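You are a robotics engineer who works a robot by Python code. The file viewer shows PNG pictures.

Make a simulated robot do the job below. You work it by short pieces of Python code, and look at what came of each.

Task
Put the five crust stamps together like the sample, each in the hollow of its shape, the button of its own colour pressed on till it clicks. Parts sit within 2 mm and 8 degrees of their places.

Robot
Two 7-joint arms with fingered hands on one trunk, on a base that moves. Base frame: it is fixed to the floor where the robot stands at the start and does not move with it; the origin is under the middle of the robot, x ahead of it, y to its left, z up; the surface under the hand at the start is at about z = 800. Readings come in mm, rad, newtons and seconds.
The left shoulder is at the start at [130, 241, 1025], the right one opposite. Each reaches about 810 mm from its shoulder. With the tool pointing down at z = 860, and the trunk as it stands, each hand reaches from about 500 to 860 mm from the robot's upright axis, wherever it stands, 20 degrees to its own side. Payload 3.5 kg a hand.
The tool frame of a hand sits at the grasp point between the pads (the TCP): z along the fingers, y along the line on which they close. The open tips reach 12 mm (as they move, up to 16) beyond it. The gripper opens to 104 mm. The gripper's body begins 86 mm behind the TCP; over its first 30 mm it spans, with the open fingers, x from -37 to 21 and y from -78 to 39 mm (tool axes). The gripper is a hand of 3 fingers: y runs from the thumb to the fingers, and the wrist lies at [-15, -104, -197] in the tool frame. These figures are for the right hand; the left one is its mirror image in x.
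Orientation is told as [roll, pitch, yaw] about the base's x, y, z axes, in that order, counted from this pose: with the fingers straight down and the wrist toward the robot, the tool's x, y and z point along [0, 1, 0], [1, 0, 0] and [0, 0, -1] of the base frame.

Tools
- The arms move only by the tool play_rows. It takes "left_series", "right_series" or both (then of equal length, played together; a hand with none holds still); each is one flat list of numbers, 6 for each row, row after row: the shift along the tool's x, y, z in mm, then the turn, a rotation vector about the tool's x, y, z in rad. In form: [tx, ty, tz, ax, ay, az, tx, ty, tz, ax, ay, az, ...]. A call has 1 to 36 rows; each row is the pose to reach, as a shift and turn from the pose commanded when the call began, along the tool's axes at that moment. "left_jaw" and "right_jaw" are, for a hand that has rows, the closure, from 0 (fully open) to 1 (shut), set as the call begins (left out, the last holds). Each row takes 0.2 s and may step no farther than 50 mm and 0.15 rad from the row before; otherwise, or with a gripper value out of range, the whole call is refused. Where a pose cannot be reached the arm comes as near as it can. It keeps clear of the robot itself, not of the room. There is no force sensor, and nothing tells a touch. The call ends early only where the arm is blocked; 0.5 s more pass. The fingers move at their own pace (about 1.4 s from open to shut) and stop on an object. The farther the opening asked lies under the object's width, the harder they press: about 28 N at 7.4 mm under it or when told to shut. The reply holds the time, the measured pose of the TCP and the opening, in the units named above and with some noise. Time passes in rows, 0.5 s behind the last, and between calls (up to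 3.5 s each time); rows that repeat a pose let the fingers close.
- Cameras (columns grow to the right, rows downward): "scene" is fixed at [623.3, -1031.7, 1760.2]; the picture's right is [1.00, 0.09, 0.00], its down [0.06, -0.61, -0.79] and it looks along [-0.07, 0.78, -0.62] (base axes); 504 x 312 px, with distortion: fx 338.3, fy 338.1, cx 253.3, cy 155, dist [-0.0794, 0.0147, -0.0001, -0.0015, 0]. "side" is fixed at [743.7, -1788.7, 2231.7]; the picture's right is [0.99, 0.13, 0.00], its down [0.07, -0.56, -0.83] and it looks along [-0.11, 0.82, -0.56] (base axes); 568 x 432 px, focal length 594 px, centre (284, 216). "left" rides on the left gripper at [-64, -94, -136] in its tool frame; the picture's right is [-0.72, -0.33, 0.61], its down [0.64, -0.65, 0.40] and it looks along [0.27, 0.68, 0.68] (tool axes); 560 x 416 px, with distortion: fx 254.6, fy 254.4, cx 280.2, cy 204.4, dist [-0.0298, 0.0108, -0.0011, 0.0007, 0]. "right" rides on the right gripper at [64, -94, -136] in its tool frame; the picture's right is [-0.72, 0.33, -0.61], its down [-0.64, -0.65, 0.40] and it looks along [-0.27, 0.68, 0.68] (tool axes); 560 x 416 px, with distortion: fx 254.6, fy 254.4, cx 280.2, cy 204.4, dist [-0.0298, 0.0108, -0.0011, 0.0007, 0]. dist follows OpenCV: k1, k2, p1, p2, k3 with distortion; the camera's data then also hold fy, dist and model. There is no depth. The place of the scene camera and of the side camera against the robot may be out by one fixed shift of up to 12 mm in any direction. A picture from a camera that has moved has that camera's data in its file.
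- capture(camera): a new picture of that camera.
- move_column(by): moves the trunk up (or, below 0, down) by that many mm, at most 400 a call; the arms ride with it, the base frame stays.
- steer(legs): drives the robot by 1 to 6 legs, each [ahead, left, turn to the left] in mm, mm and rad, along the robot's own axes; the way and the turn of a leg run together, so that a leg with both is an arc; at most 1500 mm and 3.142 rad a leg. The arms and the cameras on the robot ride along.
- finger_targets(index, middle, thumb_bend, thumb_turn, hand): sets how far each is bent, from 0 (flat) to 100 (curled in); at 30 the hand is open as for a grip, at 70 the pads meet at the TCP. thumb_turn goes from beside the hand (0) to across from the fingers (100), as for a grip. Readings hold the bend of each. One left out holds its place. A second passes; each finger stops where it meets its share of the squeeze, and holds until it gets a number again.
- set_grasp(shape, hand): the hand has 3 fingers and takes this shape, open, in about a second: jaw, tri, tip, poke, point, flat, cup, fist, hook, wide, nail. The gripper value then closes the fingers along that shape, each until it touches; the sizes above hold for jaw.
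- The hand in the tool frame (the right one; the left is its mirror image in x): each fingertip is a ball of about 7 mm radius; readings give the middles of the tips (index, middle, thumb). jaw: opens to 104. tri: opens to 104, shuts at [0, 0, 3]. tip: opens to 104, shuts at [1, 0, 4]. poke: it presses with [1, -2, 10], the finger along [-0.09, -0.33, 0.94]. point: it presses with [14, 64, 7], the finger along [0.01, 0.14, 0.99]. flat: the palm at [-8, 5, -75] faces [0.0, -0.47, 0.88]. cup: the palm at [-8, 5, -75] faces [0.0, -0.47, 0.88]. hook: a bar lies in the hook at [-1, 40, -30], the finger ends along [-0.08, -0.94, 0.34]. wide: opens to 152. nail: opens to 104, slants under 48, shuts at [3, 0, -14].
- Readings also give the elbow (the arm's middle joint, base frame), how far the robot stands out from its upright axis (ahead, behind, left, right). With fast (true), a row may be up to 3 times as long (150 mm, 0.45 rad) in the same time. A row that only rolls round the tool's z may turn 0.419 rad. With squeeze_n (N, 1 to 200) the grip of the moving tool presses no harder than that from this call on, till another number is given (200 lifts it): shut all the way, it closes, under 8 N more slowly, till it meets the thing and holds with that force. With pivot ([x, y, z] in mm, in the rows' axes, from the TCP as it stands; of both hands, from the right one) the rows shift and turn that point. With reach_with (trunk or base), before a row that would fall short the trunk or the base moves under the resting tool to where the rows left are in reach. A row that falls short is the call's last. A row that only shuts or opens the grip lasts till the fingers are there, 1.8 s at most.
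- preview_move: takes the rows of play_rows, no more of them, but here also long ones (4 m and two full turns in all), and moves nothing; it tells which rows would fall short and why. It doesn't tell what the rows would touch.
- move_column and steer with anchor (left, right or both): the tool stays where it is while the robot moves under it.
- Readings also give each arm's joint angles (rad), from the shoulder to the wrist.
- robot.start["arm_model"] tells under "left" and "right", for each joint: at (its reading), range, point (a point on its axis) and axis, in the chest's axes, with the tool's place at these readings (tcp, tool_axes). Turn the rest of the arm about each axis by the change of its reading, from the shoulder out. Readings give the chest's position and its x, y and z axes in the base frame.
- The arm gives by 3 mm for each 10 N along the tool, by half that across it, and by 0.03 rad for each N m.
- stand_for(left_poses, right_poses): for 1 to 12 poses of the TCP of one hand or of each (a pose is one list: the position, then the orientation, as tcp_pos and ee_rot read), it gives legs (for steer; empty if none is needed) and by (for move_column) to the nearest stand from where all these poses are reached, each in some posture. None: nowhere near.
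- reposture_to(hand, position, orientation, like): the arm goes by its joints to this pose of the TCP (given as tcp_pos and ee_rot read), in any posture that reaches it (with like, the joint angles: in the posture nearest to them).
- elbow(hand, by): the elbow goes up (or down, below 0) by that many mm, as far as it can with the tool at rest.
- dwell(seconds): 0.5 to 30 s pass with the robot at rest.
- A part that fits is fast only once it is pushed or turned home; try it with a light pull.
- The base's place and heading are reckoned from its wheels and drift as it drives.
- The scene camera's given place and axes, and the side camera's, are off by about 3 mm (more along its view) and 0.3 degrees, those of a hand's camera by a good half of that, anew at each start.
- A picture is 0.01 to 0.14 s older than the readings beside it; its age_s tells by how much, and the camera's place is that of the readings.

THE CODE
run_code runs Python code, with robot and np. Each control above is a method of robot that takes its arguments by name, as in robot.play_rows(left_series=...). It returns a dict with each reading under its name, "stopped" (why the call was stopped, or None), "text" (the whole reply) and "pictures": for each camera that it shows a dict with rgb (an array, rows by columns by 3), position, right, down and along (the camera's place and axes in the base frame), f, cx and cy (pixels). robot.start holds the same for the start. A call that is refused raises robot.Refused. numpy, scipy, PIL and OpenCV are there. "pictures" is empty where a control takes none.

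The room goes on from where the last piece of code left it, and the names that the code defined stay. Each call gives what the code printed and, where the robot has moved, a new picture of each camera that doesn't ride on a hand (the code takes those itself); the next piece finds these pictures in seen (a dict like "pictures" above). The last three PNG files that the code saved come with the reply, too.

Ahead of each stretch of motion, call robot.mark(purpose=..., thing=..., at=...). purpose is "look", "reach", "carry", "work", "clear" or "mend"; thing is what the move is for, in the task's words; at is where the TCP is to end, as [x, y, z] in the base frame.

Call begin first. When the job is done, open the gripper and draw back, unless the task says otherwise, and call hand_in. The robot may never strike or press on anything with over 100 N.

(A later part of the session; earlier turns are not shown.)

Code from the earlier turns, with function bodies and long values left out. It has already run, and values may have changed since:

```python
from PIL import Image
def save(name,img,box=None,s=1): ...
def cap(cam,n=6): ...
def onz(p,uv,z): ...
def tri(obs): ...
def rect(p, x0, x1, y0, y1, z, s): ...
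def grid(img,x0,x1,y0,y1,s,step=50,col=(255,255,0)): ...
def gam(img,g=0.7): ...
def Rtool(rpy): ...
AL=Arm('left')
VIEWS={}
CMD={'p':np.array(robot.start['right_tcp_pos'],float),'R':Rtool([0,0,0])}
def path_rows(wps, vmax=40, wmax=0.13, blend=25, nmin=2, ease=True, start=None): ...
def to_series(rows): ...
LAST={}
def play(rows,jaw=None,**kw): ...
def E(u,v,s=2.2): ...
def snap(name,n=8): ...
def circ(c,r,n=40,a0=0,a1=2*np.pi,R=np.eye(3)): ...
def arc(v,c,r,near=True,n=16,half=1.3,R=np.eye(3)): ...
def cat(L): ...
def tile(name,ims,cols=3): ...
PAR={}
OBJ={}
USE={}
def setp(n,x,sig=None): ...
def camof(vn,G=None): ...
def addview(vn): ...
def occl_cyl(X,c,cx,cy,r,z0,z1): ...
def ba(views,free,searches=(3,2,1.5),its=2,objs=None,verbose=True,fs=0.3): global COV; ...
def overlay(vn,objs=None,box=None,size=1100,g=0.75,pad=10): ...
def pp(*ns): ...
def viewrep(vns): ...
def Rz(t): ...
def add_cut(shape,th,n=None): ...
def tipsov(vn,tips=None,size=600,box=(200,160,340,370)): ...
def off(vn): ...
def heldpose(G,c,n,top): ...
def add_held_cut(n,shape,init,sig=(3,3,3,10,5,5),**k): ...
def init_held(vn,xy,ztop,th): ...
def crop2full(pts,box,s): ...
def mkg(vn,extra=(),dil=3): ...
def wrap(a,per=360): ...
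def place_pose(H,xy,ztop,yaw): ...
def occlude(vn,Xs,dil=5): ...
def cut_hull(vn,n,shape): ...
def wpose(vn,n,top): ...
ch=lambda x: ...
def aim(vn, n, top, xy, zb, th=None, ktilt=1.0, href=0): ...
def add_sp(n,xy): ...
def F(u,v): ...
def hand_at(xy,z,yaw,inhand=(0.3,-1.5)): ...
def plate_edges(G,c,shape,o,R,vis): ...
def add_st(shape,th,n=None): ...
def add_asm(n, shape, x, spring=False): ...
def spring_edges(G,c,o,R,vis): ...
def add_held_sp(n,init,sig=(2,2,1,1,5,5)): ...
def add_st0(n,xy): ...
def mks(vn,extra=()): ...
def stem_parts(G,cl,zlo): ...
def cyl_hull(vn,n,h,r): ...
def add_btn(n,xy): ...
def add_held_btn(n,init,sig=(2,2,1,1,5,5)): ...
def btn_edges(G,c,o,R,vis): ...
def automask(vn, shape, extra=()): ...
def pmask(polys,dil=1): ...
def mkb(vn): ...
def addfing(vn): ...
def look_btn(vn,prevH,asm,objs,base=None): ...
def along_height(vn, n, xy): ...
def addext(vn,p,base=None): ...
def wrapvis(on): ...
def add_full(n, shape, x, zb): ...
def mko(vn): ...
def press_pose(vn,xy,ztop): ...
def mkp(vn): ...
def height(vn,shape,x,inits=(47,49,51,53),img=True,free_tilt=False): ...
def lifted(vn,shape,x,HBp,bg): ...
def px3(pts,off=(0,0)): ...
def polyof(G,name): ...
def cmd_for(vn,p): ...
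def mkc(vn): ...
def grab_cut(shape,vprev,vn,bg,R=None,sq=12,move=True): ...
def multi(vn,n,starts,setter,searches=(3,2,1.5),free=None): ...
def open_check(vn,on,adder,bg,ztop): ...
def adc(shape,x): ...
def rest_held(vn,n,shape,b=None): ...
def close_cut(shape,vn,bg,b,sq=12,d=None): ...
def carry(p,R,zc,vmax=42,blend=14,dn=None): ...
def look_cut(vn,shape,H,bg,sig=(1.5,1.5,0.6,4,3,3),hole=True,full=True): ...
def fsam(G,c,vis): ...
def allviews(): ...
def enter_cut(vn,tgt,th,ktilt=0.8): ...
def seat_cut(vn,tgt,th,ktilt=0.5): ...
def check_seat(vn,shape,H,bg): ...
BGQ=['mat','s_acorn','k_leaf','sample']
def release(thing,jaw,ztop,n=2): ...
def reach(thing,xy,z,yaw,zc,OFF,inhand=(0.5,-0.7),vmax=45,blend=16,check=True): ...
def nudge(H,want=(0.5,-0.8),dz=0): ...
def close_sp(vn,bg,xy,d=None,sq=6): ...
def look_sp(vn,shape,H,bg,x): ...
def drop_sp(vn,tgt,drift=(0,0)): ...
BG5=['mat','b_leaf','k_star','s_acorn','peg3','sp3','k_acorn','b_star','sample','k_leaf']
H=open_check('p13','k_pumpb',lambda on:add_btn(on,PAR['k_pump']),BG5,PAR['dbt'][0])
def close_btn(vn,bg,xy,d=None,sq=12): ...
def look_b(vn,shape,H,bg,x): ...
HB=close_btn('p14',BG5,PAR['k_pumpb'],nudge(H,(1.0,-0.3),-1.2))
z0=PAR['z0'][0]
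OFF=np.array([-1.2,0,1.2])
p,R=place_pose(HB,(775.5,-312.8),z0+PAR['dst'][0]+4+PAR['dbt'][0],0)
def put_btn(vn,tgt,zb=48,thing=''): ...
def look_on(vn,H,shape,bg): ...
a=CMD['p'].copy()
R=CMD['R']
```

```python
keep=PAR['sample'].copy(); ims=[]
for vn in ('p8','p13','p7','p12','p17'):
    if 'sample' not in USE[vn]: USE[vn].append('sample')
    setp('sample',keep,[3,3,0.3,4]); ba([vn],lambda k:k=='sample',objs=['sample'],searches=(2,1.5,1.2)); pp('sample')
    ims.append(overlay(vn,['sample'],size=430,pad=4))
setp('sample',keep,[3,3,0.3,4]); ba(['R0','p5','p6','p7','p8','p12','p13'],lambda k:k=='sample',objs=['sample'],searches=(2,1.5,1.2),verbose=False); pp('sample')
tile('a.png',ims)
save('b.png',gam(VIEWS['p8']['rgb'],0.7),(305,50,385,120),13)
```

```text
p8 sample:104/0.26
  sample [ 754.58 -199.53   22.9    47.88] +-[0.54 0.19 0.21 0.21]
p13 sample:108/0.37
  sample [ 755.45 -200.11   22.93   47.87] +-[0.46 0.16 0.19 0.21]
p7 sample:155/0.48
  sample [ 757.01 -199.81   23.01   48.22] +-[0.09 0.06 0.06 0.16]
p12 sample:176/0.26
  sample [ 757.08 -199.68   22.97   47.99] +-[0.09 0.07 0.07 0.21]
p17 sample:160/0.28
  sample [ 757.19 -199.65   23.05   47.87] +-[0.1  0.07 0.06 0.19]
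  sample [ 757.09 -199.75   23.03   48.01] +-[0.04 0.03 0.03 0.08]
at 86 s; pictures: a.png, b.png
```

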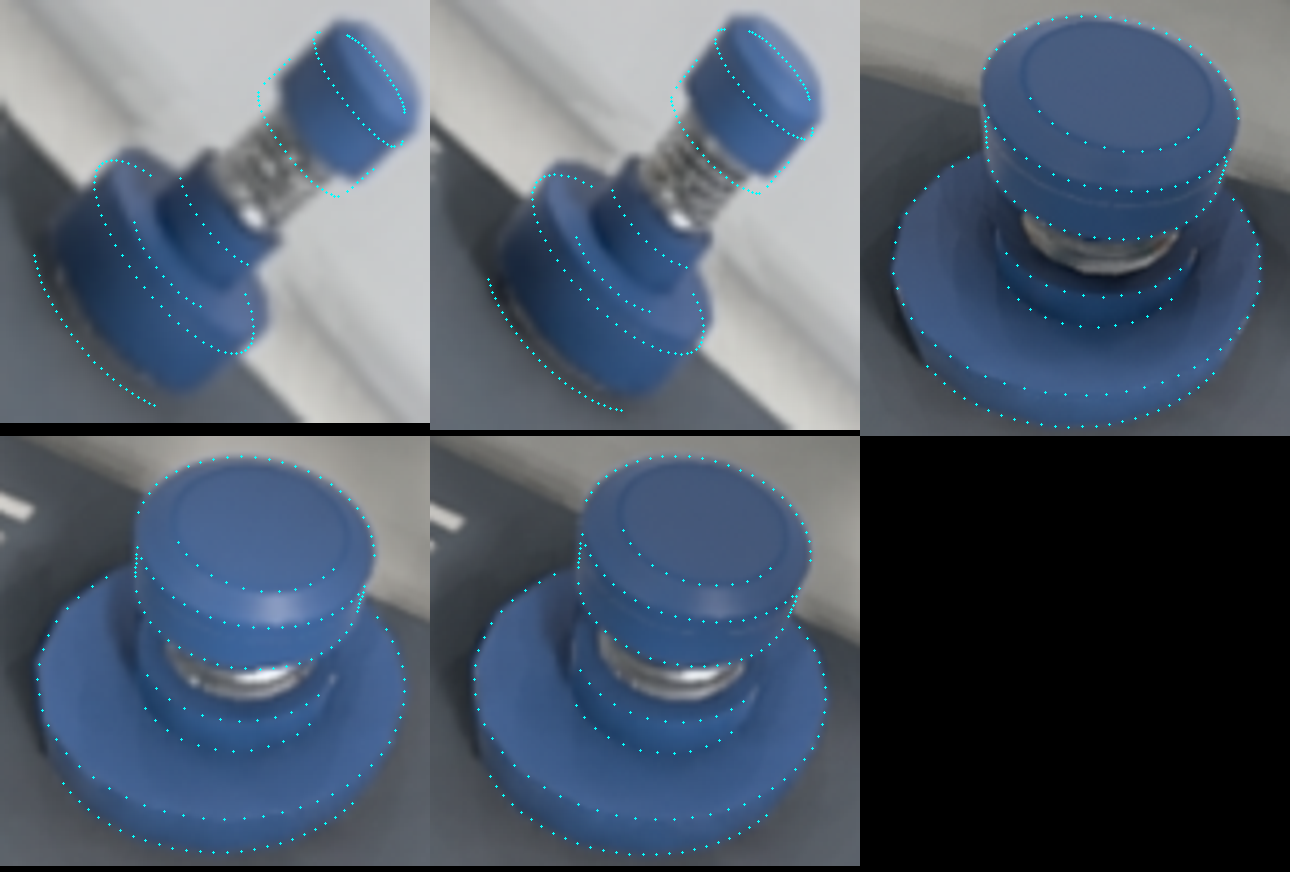

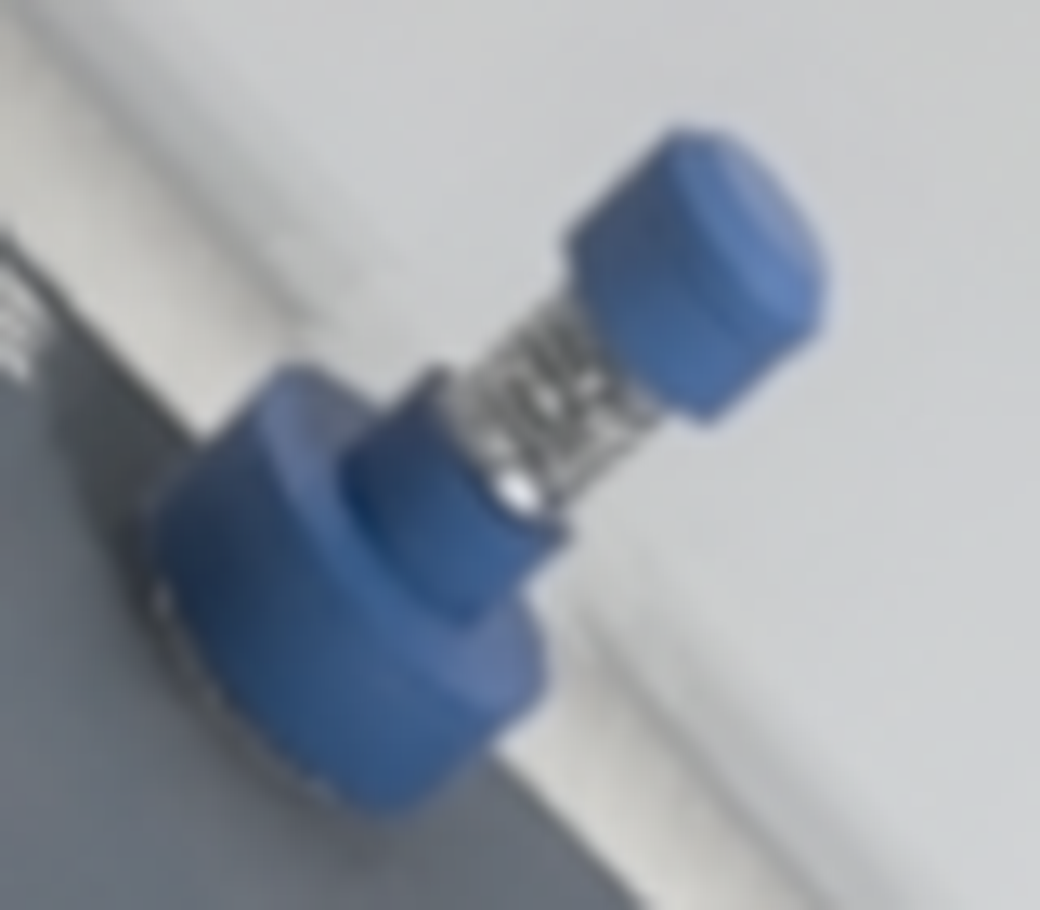

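```python
setp('sampz',[3.0],3)
def fsam(G,c,vis):
    x,y,r,zb=G['sample']; z=G['z0'][0]+G['sampz'][0]; H,hs,rh,rc=G['dcut']; o=np.array([x,y,z]); cl={'position':c['position']-o}
    A=cat([arc(c,[x,y,z],r,True,26,1.0),circ([x,y,z+hs],r,60),arc(c,[x,y,z+hs],rc,True,12,1.1),arc(c,[x,y,z+H],rc,True,12,1.1)]); Bt=btn_edges(G,c,np.array([x,y,z+zb]),np.eye(3),vis)
    V=np.ones(len(A[0]),bool)
    if vis: V=~occl_cyl(A[0]-o,cl,0,0,13.8,zb-1,zb+16); V[26:86]&=~occl_cyl(A[0][26:86]-o,cl,0,0,13.5,hs-1,zb)
    return np.r_[A[0],Bt[0]],np.r_[A[1],Bt[1]],np.r_[V,Bt[2]]
OBJ['sample']={'p':['sample','sampz','z0','dcut','dbt'],'f':fsam}
setp('sample',[755.8,-200,22.8,48],[3,3,0.5,3])
VSM=['R0','p5','p6','p7','p8','p12','p13','h10','p1']
ba(VSM,lambda k:k in('sample','sampz'),objs=['sample'],searches=(3,2,1.5,1.2)); pp('sample','sampz')
tile('a.png',[overlay(vn,['sample'],size=430,pad=4) for vn in ('p8','p13','p7','R0','h10','p1')])
from scipy.ndimage import gaussian_filter
def hp(img,s=12,k=9):
    g=img.mean(2); h=gaussian_filter(g,1.0)-gaussian_filter(g,s); return np.repeat(np.clip(128+h*k,0,255)[...,None],3,2)
bx=(330,860,-520,110)
save('b.png',hp(rect(camof('R0'),*bx,z0,2.0)))
save('c.png',hp(rect(camof('p1'),*bx,z0,2.0)))
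```

```text
R0 sample:165/0.33
p5 sample:153/0.33
p6 sample:146/0.37
p7 sample:155/0.39
p8 sample:168/0.23
p12 sample:169/0.47
p13 sample:168/0.20
h10 sample:21/0.33
p1 sample:25/0.14
  sample [ 755.69 -200.36   22.57   47.12] +-[0.04 0.03 0.03 0.08]
  sampz [3.87] +-[0.07]
at 86 s; pictures: a.png, b.png, c.png
```

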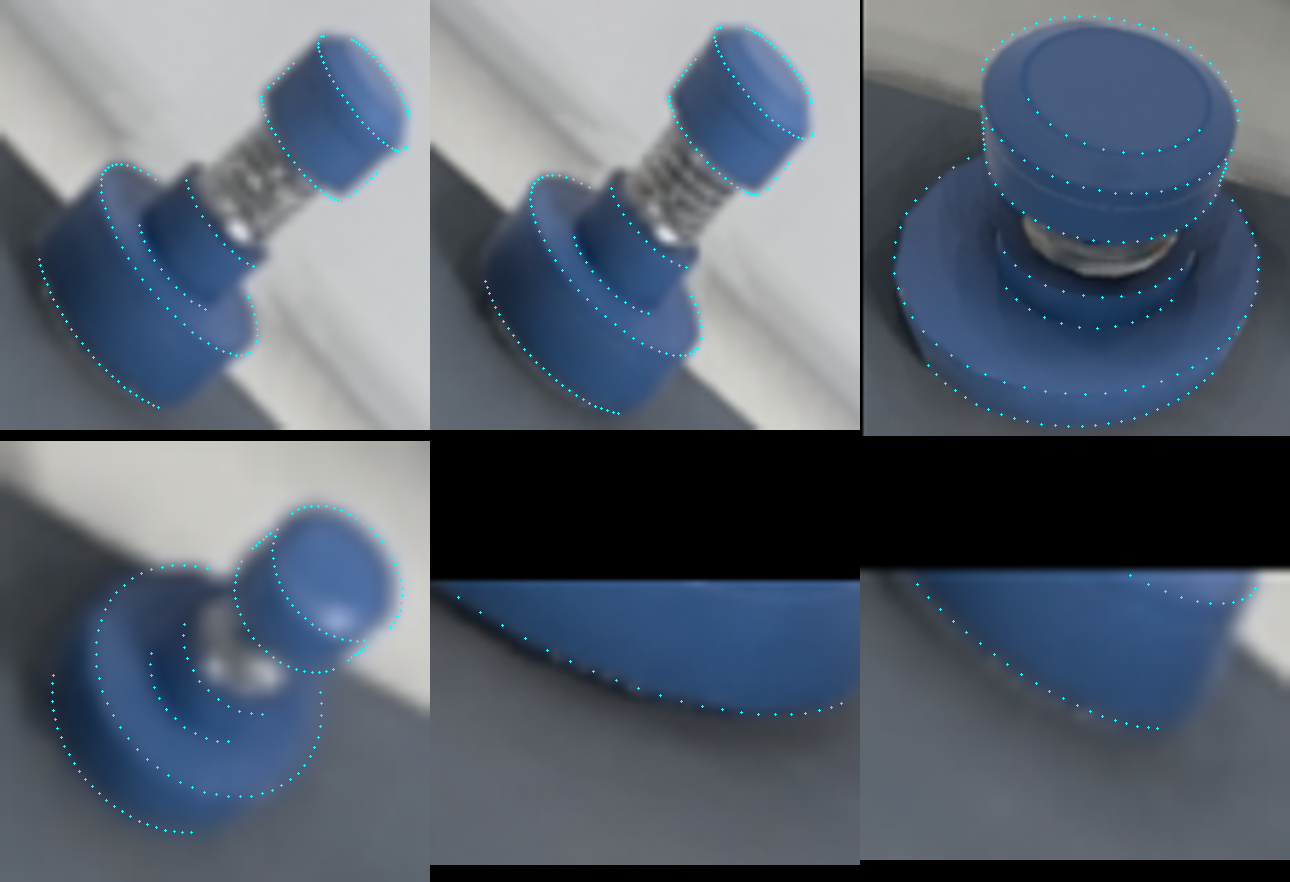

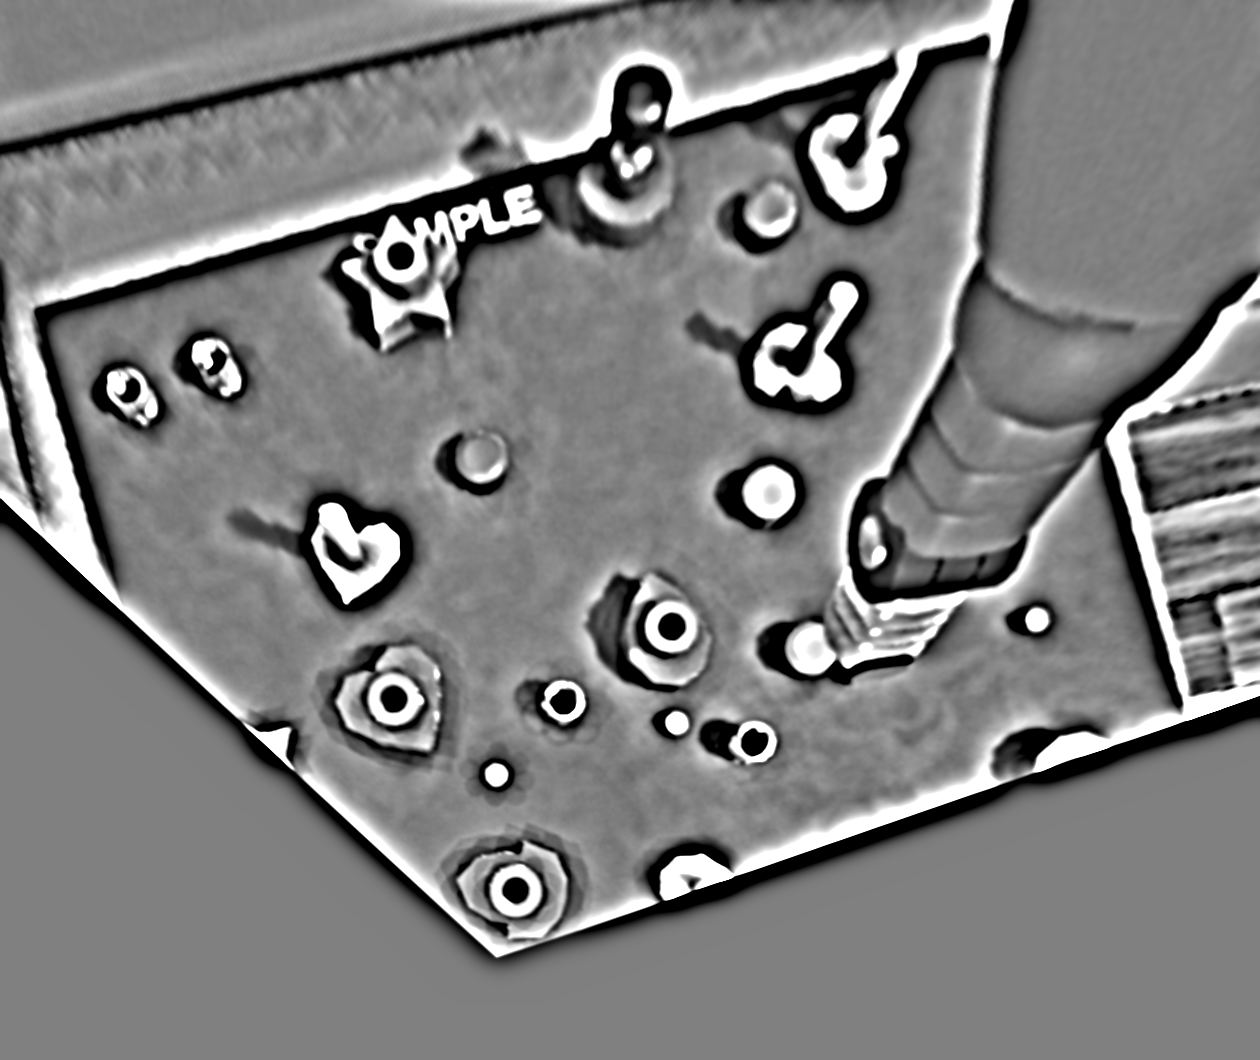

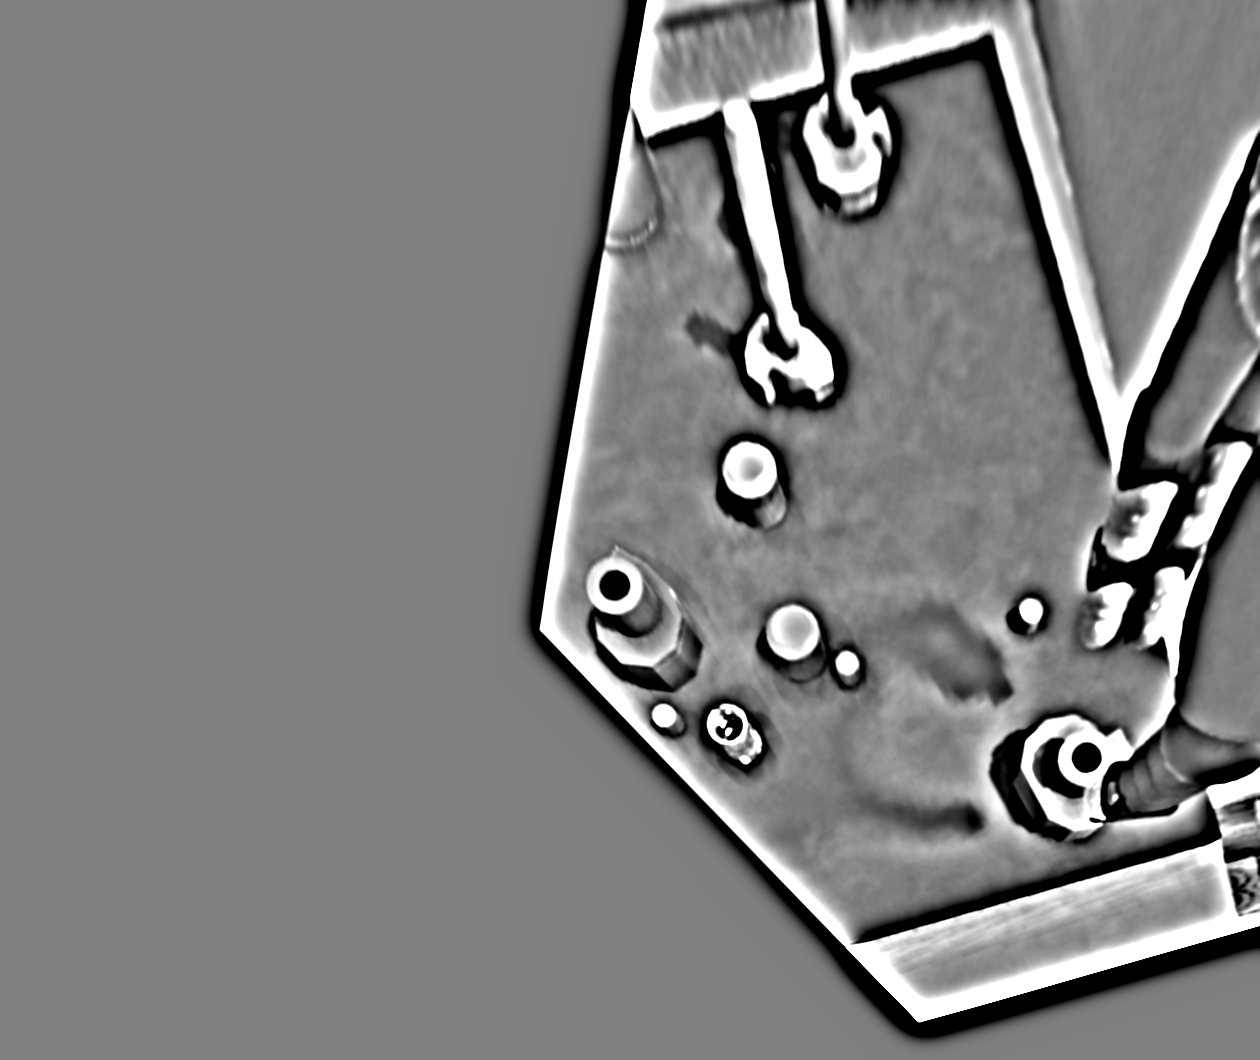

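```python
S2=cap('scene',8); D2=cap('side',8); L2=cap('left',8)
save('a.png',gam(S2['rgb'],0.8),(195,60,275,130),14)
save('b.png',gam(D2['rgb'],0.8),(225,120,305,200),13)
save('c.png',gam(L2['rgb'],0.8),None,2.2)
```

```text
at 86 s; pictures: a.png, b.png, c.png
```

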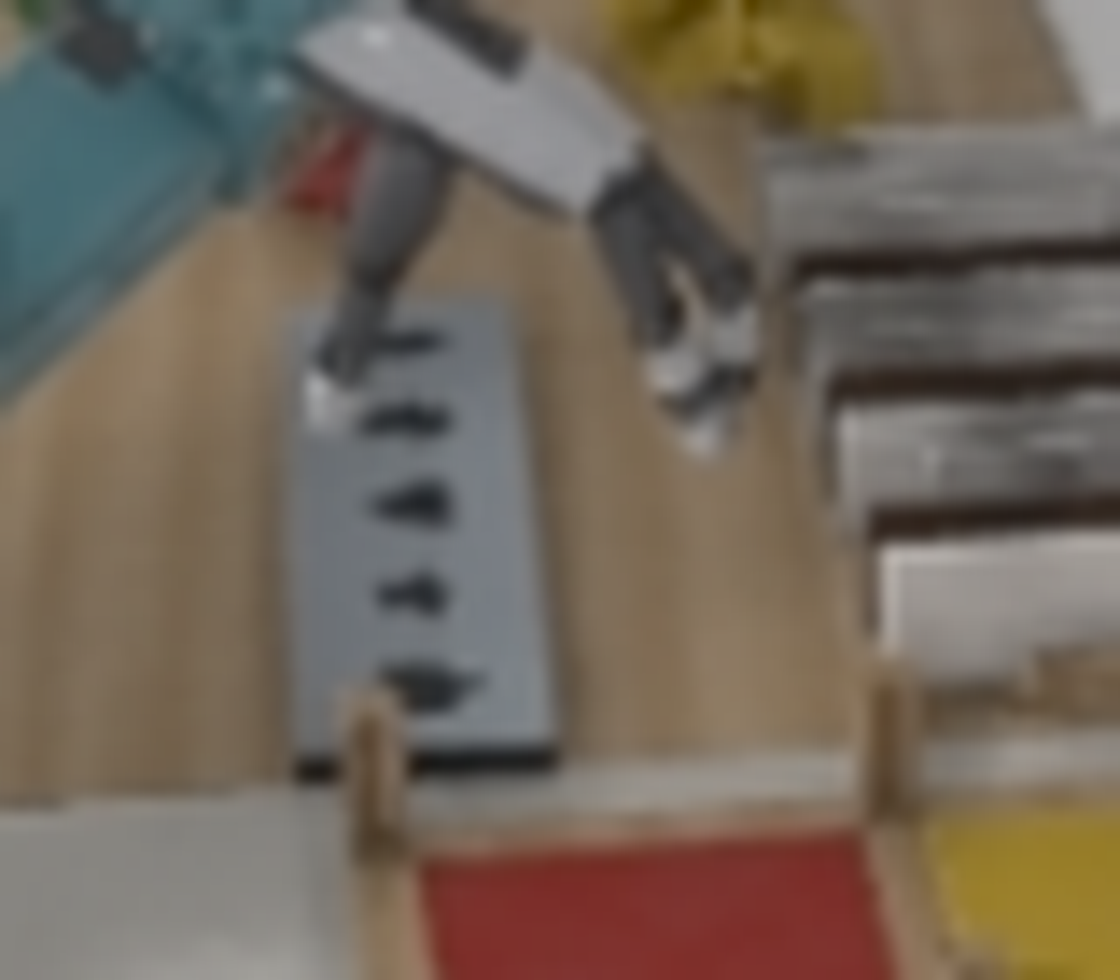

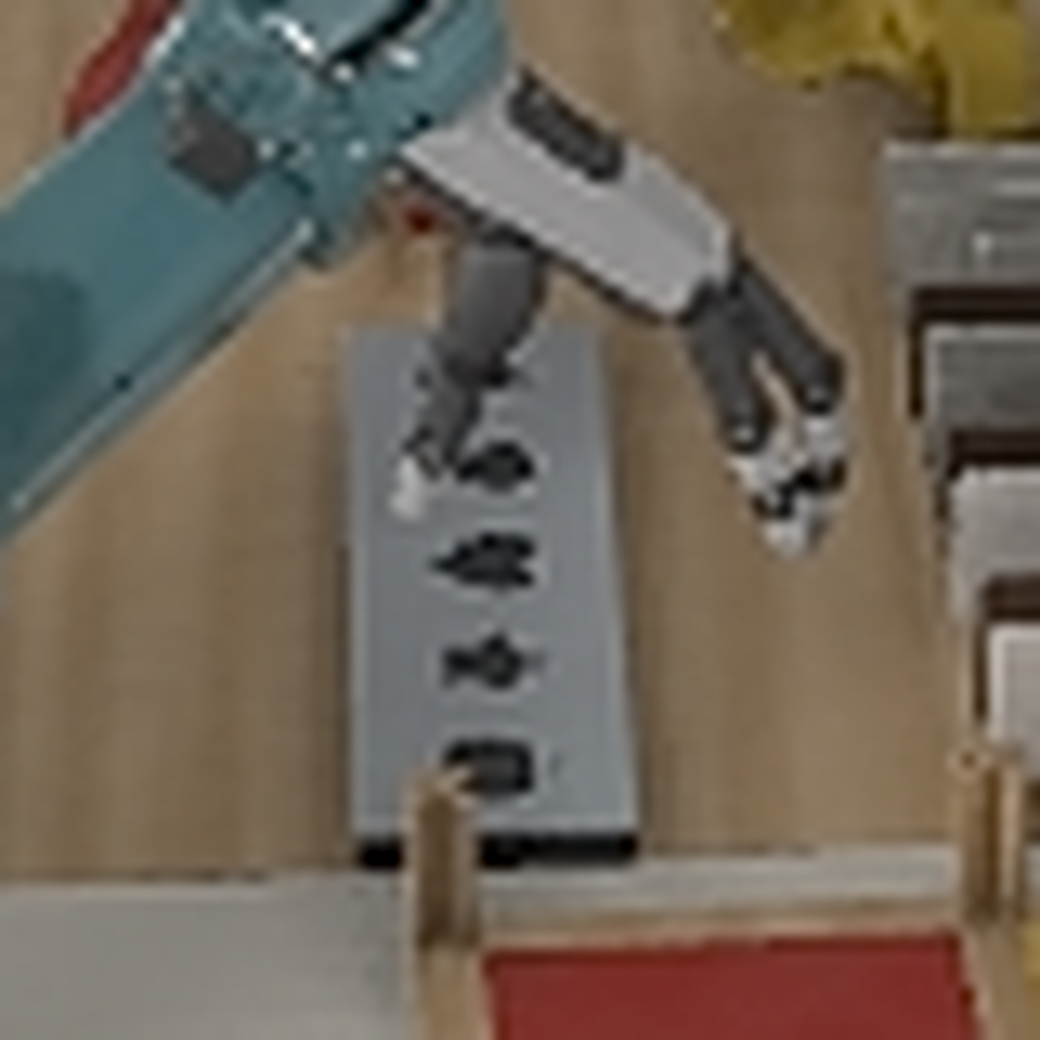

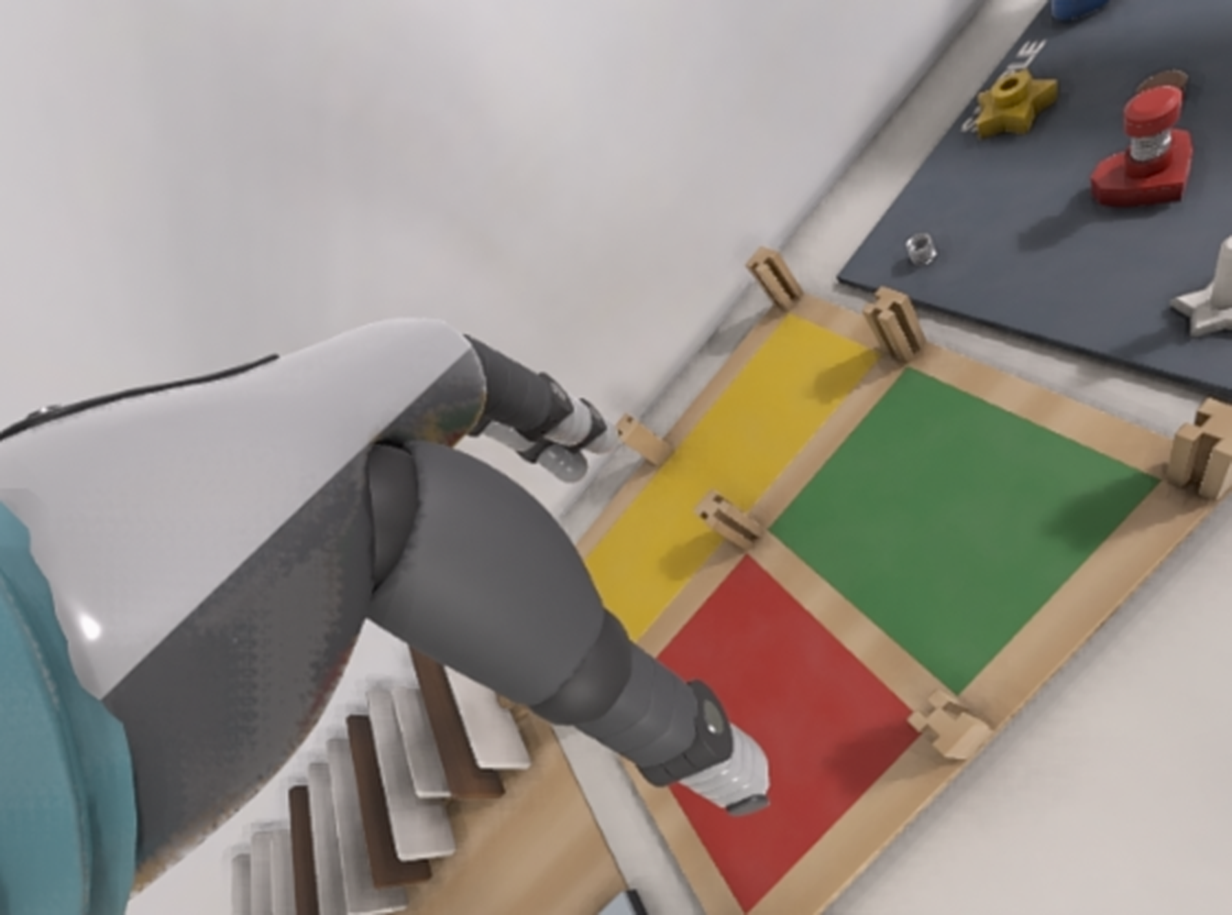

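```python
addext('S2',S2,'S0'); addext('D2',D2,'D0'); cS,cD=camof('S2'),camof('D2')
def a2(u,v): return np.array([195+(u+.5)/14-.5,60+(v+.5)/14-.5])
def b2(u,v): return np.array([225+(u+.5)/13-.5,120+(v+.5)/13-.5])
pr={'near-left':((293,755),(352,836)),'near-right':((556,745),(636,830)),'far-left':((285,318),(347,330)),'far-right':((515,300),(603,327)),'near-right-bottom':((556,770),(636,860)),
'pump':((425,688),(490,768)),'star':((415,595),(490,662)),'heart':((418,503),(493,561)),'h4':((408,420),(490,464)),'h5':((400,342),(478,378))}
for k,(a,b) in pr.items():
    X,e=tri([(cS,a2(*a)),(cD,b2(*b))]); print(k,np.round(X,1),e,'on z=812',np.round(onz(cS,a2(*a),812)[0,:2],1),np.round(onz(cD,b2(*b),812)[0,:2],1))
print('left cam corner',onz(L2,E(628,890),812),onz(L2,E(637,890),800))
bx=(-50,850,-560,1350)
save('a.png',grid(gam(rect(cD,*bx,806,0.68)),*bx,0.68,100))
bx=(150,450,450,1000)
tile('b.png',[grid(gam(rect(c,*bx,812,2.2)),*bx,2.2,50) for c in (cS,cD)],1)
```

```text
near-left [ 347.7  171.6 1011. ] [array([-0.1,  0.5]), array([ 0.1, -0.5])] on z=812 [273.5 498.9] [283. 488.]
near-right [ 555.1 -601.8 1493.6] [array([ 0.8, -0.6]), array([-0.5,  0.3])] on z=812 [372.6 515.5] [381.3 505.6]
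far-left [249.6 662.6 916.3] [array([ 0.5, -0.3]), array([-0.6,  0.4])] on z=812 [200.9 868.3] [212.5 862.3]
far-right [347.5 635.2 940.1] [array([ 0.6, -0.1]), array([-0.7,  0.1])] on z=812 [300.4 895.5] [311.6 878.4]
near-right-bottom [  619.4 -1003.3  1737.4] [array([ 4.4, -4. ]), array([-0.3,  0.2])] on z=812 [375.2 497.3] [384.3 485.6]
pump [ 409.5   66.7 1100.5] [array([-0.1,  0.2]), array([ 0.2, -0.2])] on z=812 [315.6 553.3] [323.4 540.4]
star [ 389.2  174.  1070.1] [array([ 0.3, -0.2]), array([-0.3,  0.2])] on z=812 [299.7 625.8] [310.9 614.5]
heart [ 364.3  318.1 1022.2] [array([ 0.4, -0.2]), array([-0.4,  0.2])] on z=812 [288.2 702.7] [299.7 688.5]
h4 [344.3 420.1 999.7] [array([ 0.6, -0.4]), array([-0.7,  0.4])] on z=812 [271.8 776.1] [286.1 762.3]
h5 [325.9 505.7 985.6] [array([ 0.5, -0.2]), array([-0.6,  0.3])] on z=812 [256.  849.3] [270. 830.]
left cam corner [[379.38552008 508.23805558 812.        ]] [[378.43118919 509.47153917 800.        ]]
at 86 s; pictures: a.png, b.png
```

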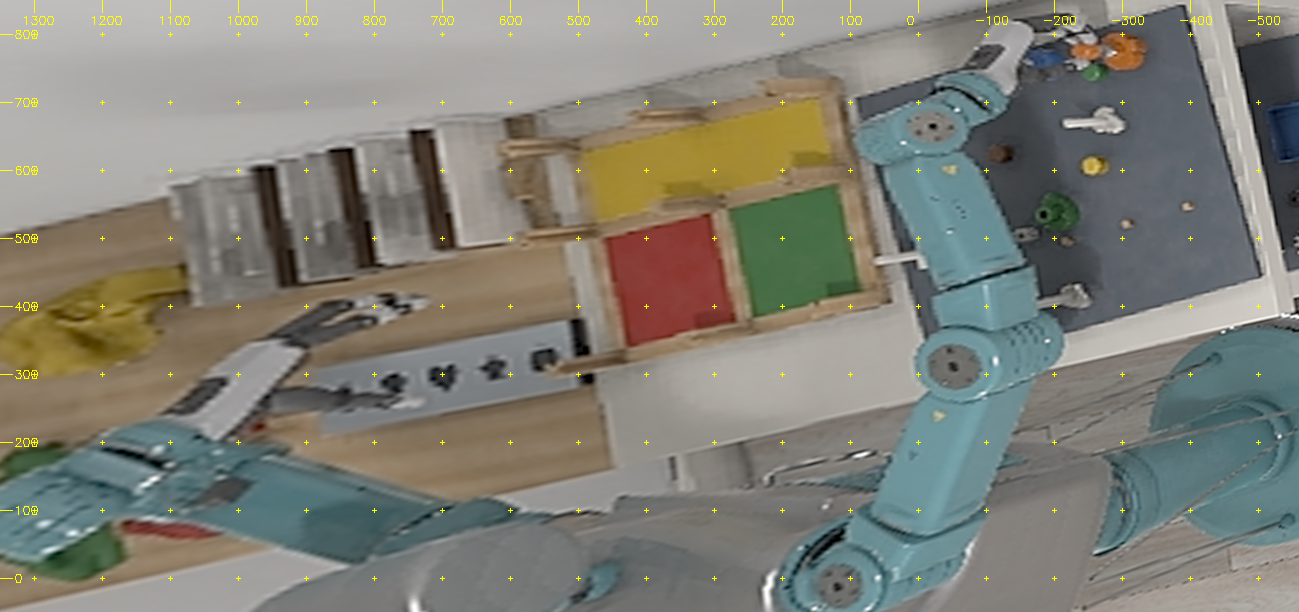

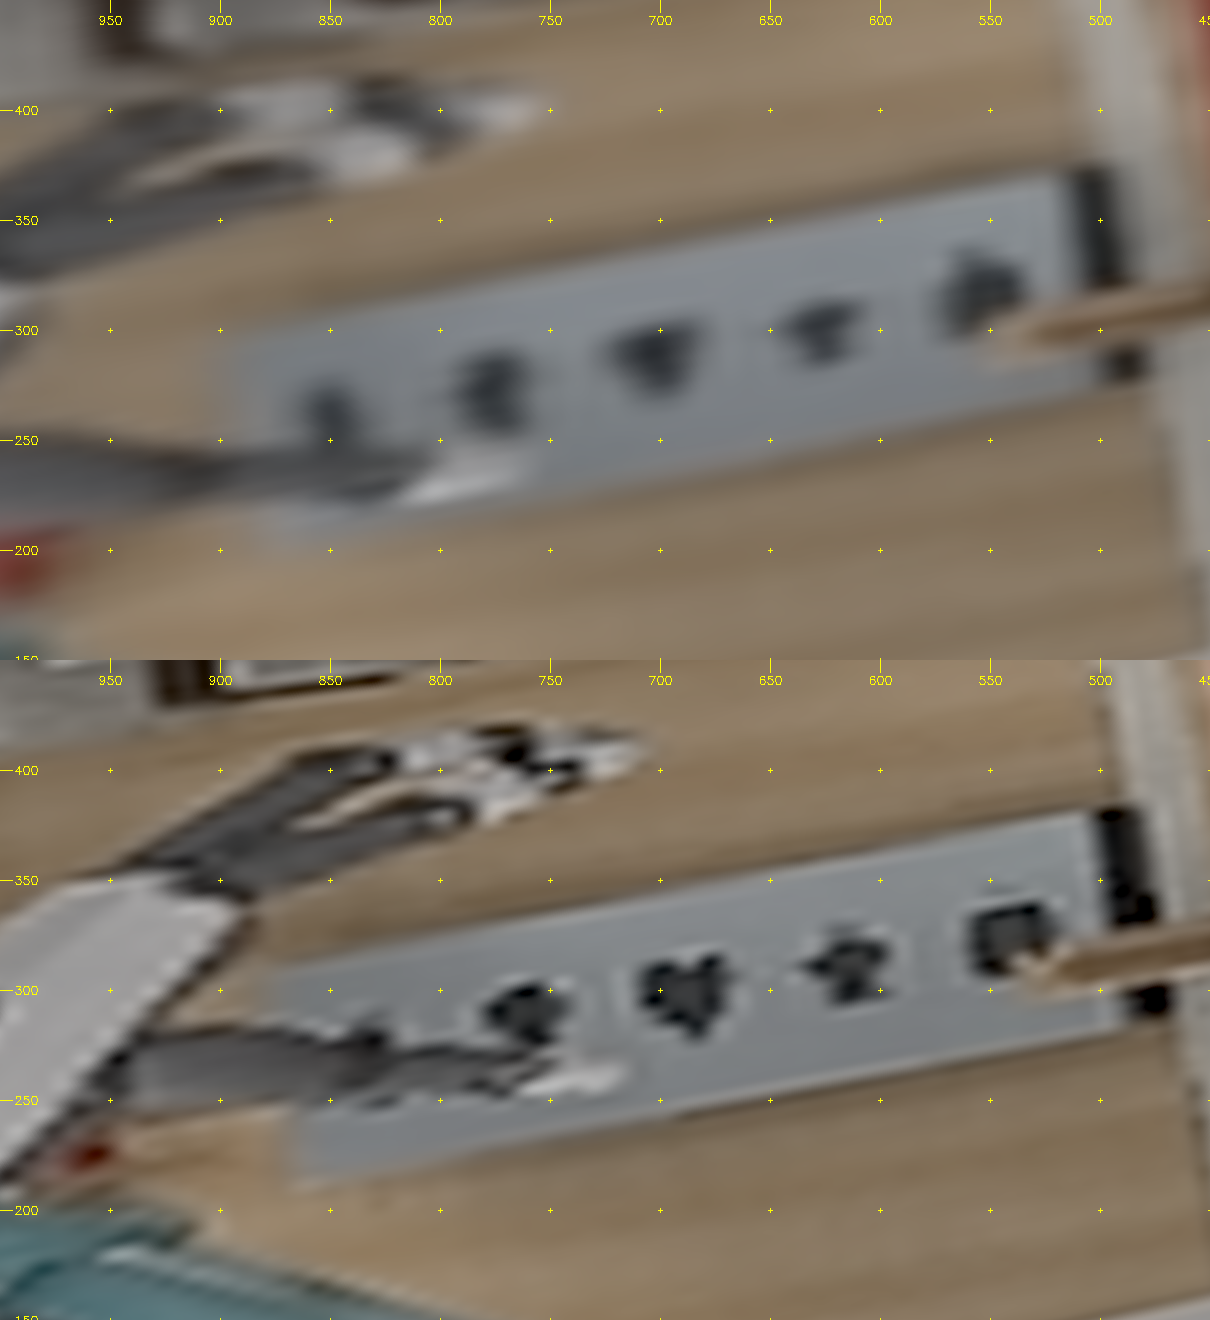

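```python
cp=np.array(LAST['chest position']); cR=np.array(LAST['chest axes']).T; print(cp, LAST['left_joint angles'], LAST['left_tcp_pos'])
HOL={'pump':(321,545),'star':(306,618),'heart':(292,692),'acorn':(278,766),'leaf':(263,838)}
def yr(arm,xyz,y0,cp=cp,cR=cR,step=15,lim=150):
    out=[]
    for sg in (1,-1):
        q=None; miss=0
        for yw in range(y0,y0+sg*lim+sg,sg*step):
            q2,ok=arm.ik(cR.T@(np.array(xyz)-cp),cR.T@Rtool([0,0,np.radians(yw)]),q,it=35)
            if ok: q=q2; out.append(yw)
    out=sorted(set(out)); segs=[]
    for y in out:
        if segs and y-segs[-1][1]<=step: segs[-1][1]=y
        else: segs.append([y,y])
    return segs
for n,xy in HOL.items(): print(n,yr(AL,[*xy,870],45),yr(AL,[*xy,940],45))
for n,xy in (('hand-over',(510,-89)),('heart',(579,-73)),('star',(480,-19)),('leaf',(418,-238))): print(n,yr(AL,[*xy,876],-30),yr(AL,[*xy,960],-30))
```

```text
[ 111.5    0.8 1030.9] [2.243, 1.068, -0.867, 2.215, 1.737, -2.012, 1.136] [412.6, 265.6, 1078.7]
pump [[-105, 195]] [[-105, 195]]
star [[-105, 195]] [[-105, 195]]
heart [[-75, 195]] [[-60, 195]]
acorn [[-15, 180]] [[-15, 180]]
leaf [[30, 150]] [[30, 135]]
hand-over [[-150, 45]] [[-150, 45]]
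heart [[-120, 45]] [[-120, 45]]
star [[-180, 90]] [[-180, 105]]
leaf [[-120, -45]] [[-105, -30]]
at 86 s; pictures: none, as the robot has not moved
```

```python
a=CMD['p'].copy(); R=CMD['R']
robot.mark(purpose='work',thing='try the orange button with a light pull',at=[776.,-311.,889.])
play([(a+[0,0,d],R) for d in (5,11,16,19)])
v=snap('p18'); v['contact']=True; addview('p18'); mkb('p18')
lifted('p18','pump',PAR['a2_pump_p17'],PAR['H_p17'],BGQ)
```

```text
t 87.3 rows 4 stop None tcp [ 775.5 -313.2  889.4] err [-0.5 -2.8  0.5] [0.003 0.002 0.003] gap 15.9 tips [[5.7, 14.1, 3.5], [-11.0, 14.2, 3.4], [-0.4, -17.9, 3.2]]
p18 cam in tool(reading) [  66.99  -93.48 -137.21] cam in tool(cmd) [  63.49  -93.91 -138.13] rot(cmd) [0.0036 0.0014 0.0033]
p18 fit [ 775.63 -311.04  889.42] | cam [ 0.5  0.9  1.2 -0.7 -1.7  1.6] | read [-0.1 -2.2 -0.  -1.3 -1.   1.4] | cmd [ 0.4  0.7 -0.5 -4.3 -3.  -1.6]
p18 H_p18:49/0.27
button [ 775.65 -313.39  876.1 ] rim over mat 63.8
(39, 0.7186467650073904) cutter [ 777.61 -311.53  810.57] over mat -1.7 -60.6
(45, 0.6321194508220248) cutter [ 777.34 -312.42  815.15] over mat 2.9 -66.8
(65, 0.407033104190969) cutter [ 776.03 -313.85  820.09] over mat 7.8 -69.1
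(81, 0.11045840844113058) cutter [ 775.77 -313.56  820.81] over mat 8.5 -68.3
at 87 s; pictures: scene, side, a.png
```

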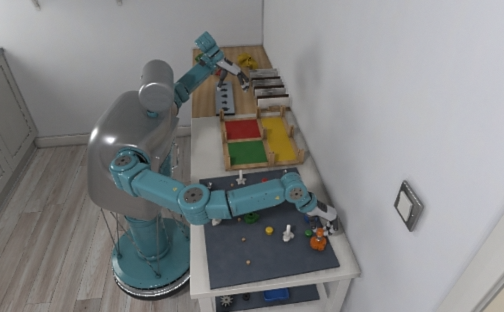

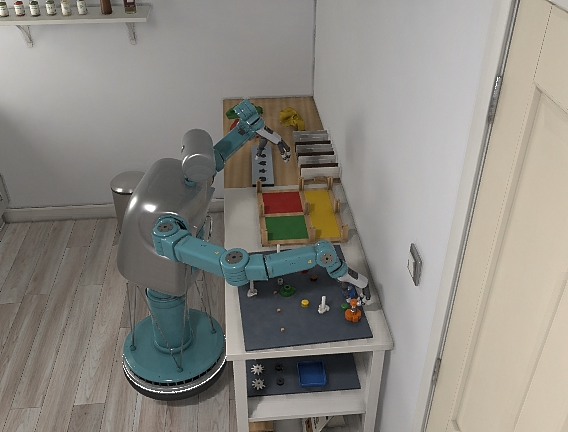

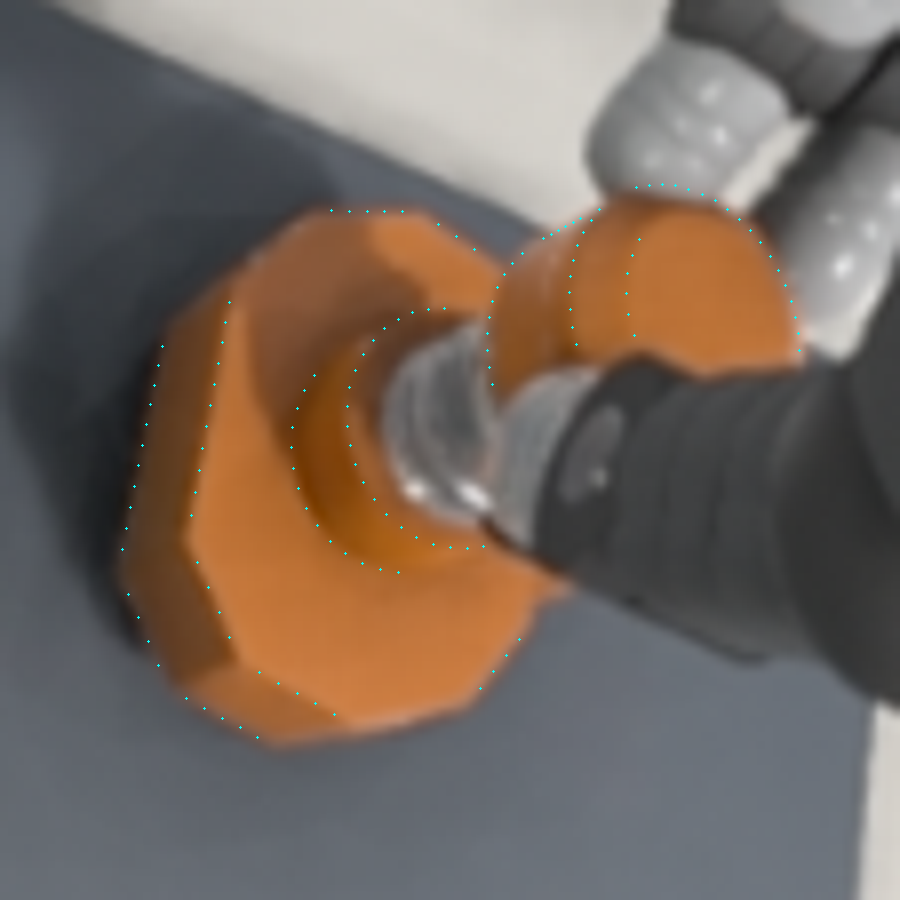

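```python
z0=PAR['z0'][0]; HP=PAR['H_p18'].copy(); print(HP, PAR['HC_p18'])
p,R=place_pose(HP,(510,-89),z0+50.5+16,15); OFF=np.array([-1,0,1.0])
robot.mark(purpose='carry',thing='finished pumpkin stamp to where the left hand can take it',at=[float(x) for x in p])
a=CMD['p'].copy()
wp=[(np.r_[a[:2],955],CMD['R']),(np.r_[p[:2],955],R),(p-OFF+[0,0,14],R)]
rows=path_rows(wp,vmax=36,blend=18)+[(p-OFF+[0,0,d],R) for d in (8,3,0)]
assert 'every row' in robot.preview_move(right_series=to_series(rows))['text']
play(rows)
v=snap('p19'); v['contact']=True; addview('p19'); mkb('p19')
BG6=['mat','b_leaf','s_star','peg1','peg2','sp3','sp1','k_star']
lifted('p19','pump',[510,-89,-53],HP,BG6)
```

```text
[ 0.54177334 -2.49352143  2.62390485 -0.19065498  0.32989895  1.74006145] [  0.55164243  -2.50047026 -39.94709229 -68.39348285  -0.61043176   0.4132332 ]
t 91.3 rows 18 stop None tcp [509.2 -87.1 875.8] err [-0.6 -0.4  0.6] [0.002 0.001 0.003] gap 16.2 tips [[5.7, 14.1, 3.5], [-10.9, 15.7, 3.3], [0.0, -15.9, 1.6]]
p19 cam in tool(reading) [  64.71  -93.49 -137.17] cam in tool(cmd) [  63.94  -94.4  -137.94] rot(cmd) [0.0038 0.0036 0.0023]
p19 fit [508.6  -86.98 876.56] | cam [ 0.5  0.9  0.   1.4  2.5 -0.9] | read [ 0.6 -0.1 -0.8 -0.4 -0.5  0. ] | cmd [ 1.2  0.3 -1.4 -2.3 -1.  -3.2]
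p19 H_p19:50/0.36
button [509.38 -89.05 863.42] rim over mat 51.1
(73, 0.10201952826874201) cutter [509.27 -88.89 811.59] over mat -0.7 -52.8
(65, 0.4934754917038519) cutter [507.78 -88.66 813.68] over mat 1.4 -54.9
(29, 0.3631203781443449) cutter [509.86 -87.71 816.16] over mat 3.9 -56.0
(40, 0.422686896545409) cutter [512.66 -90.41 820.92] over mat 8.6 -50.3
at 91 s; pictures: scene, side, a.png
```

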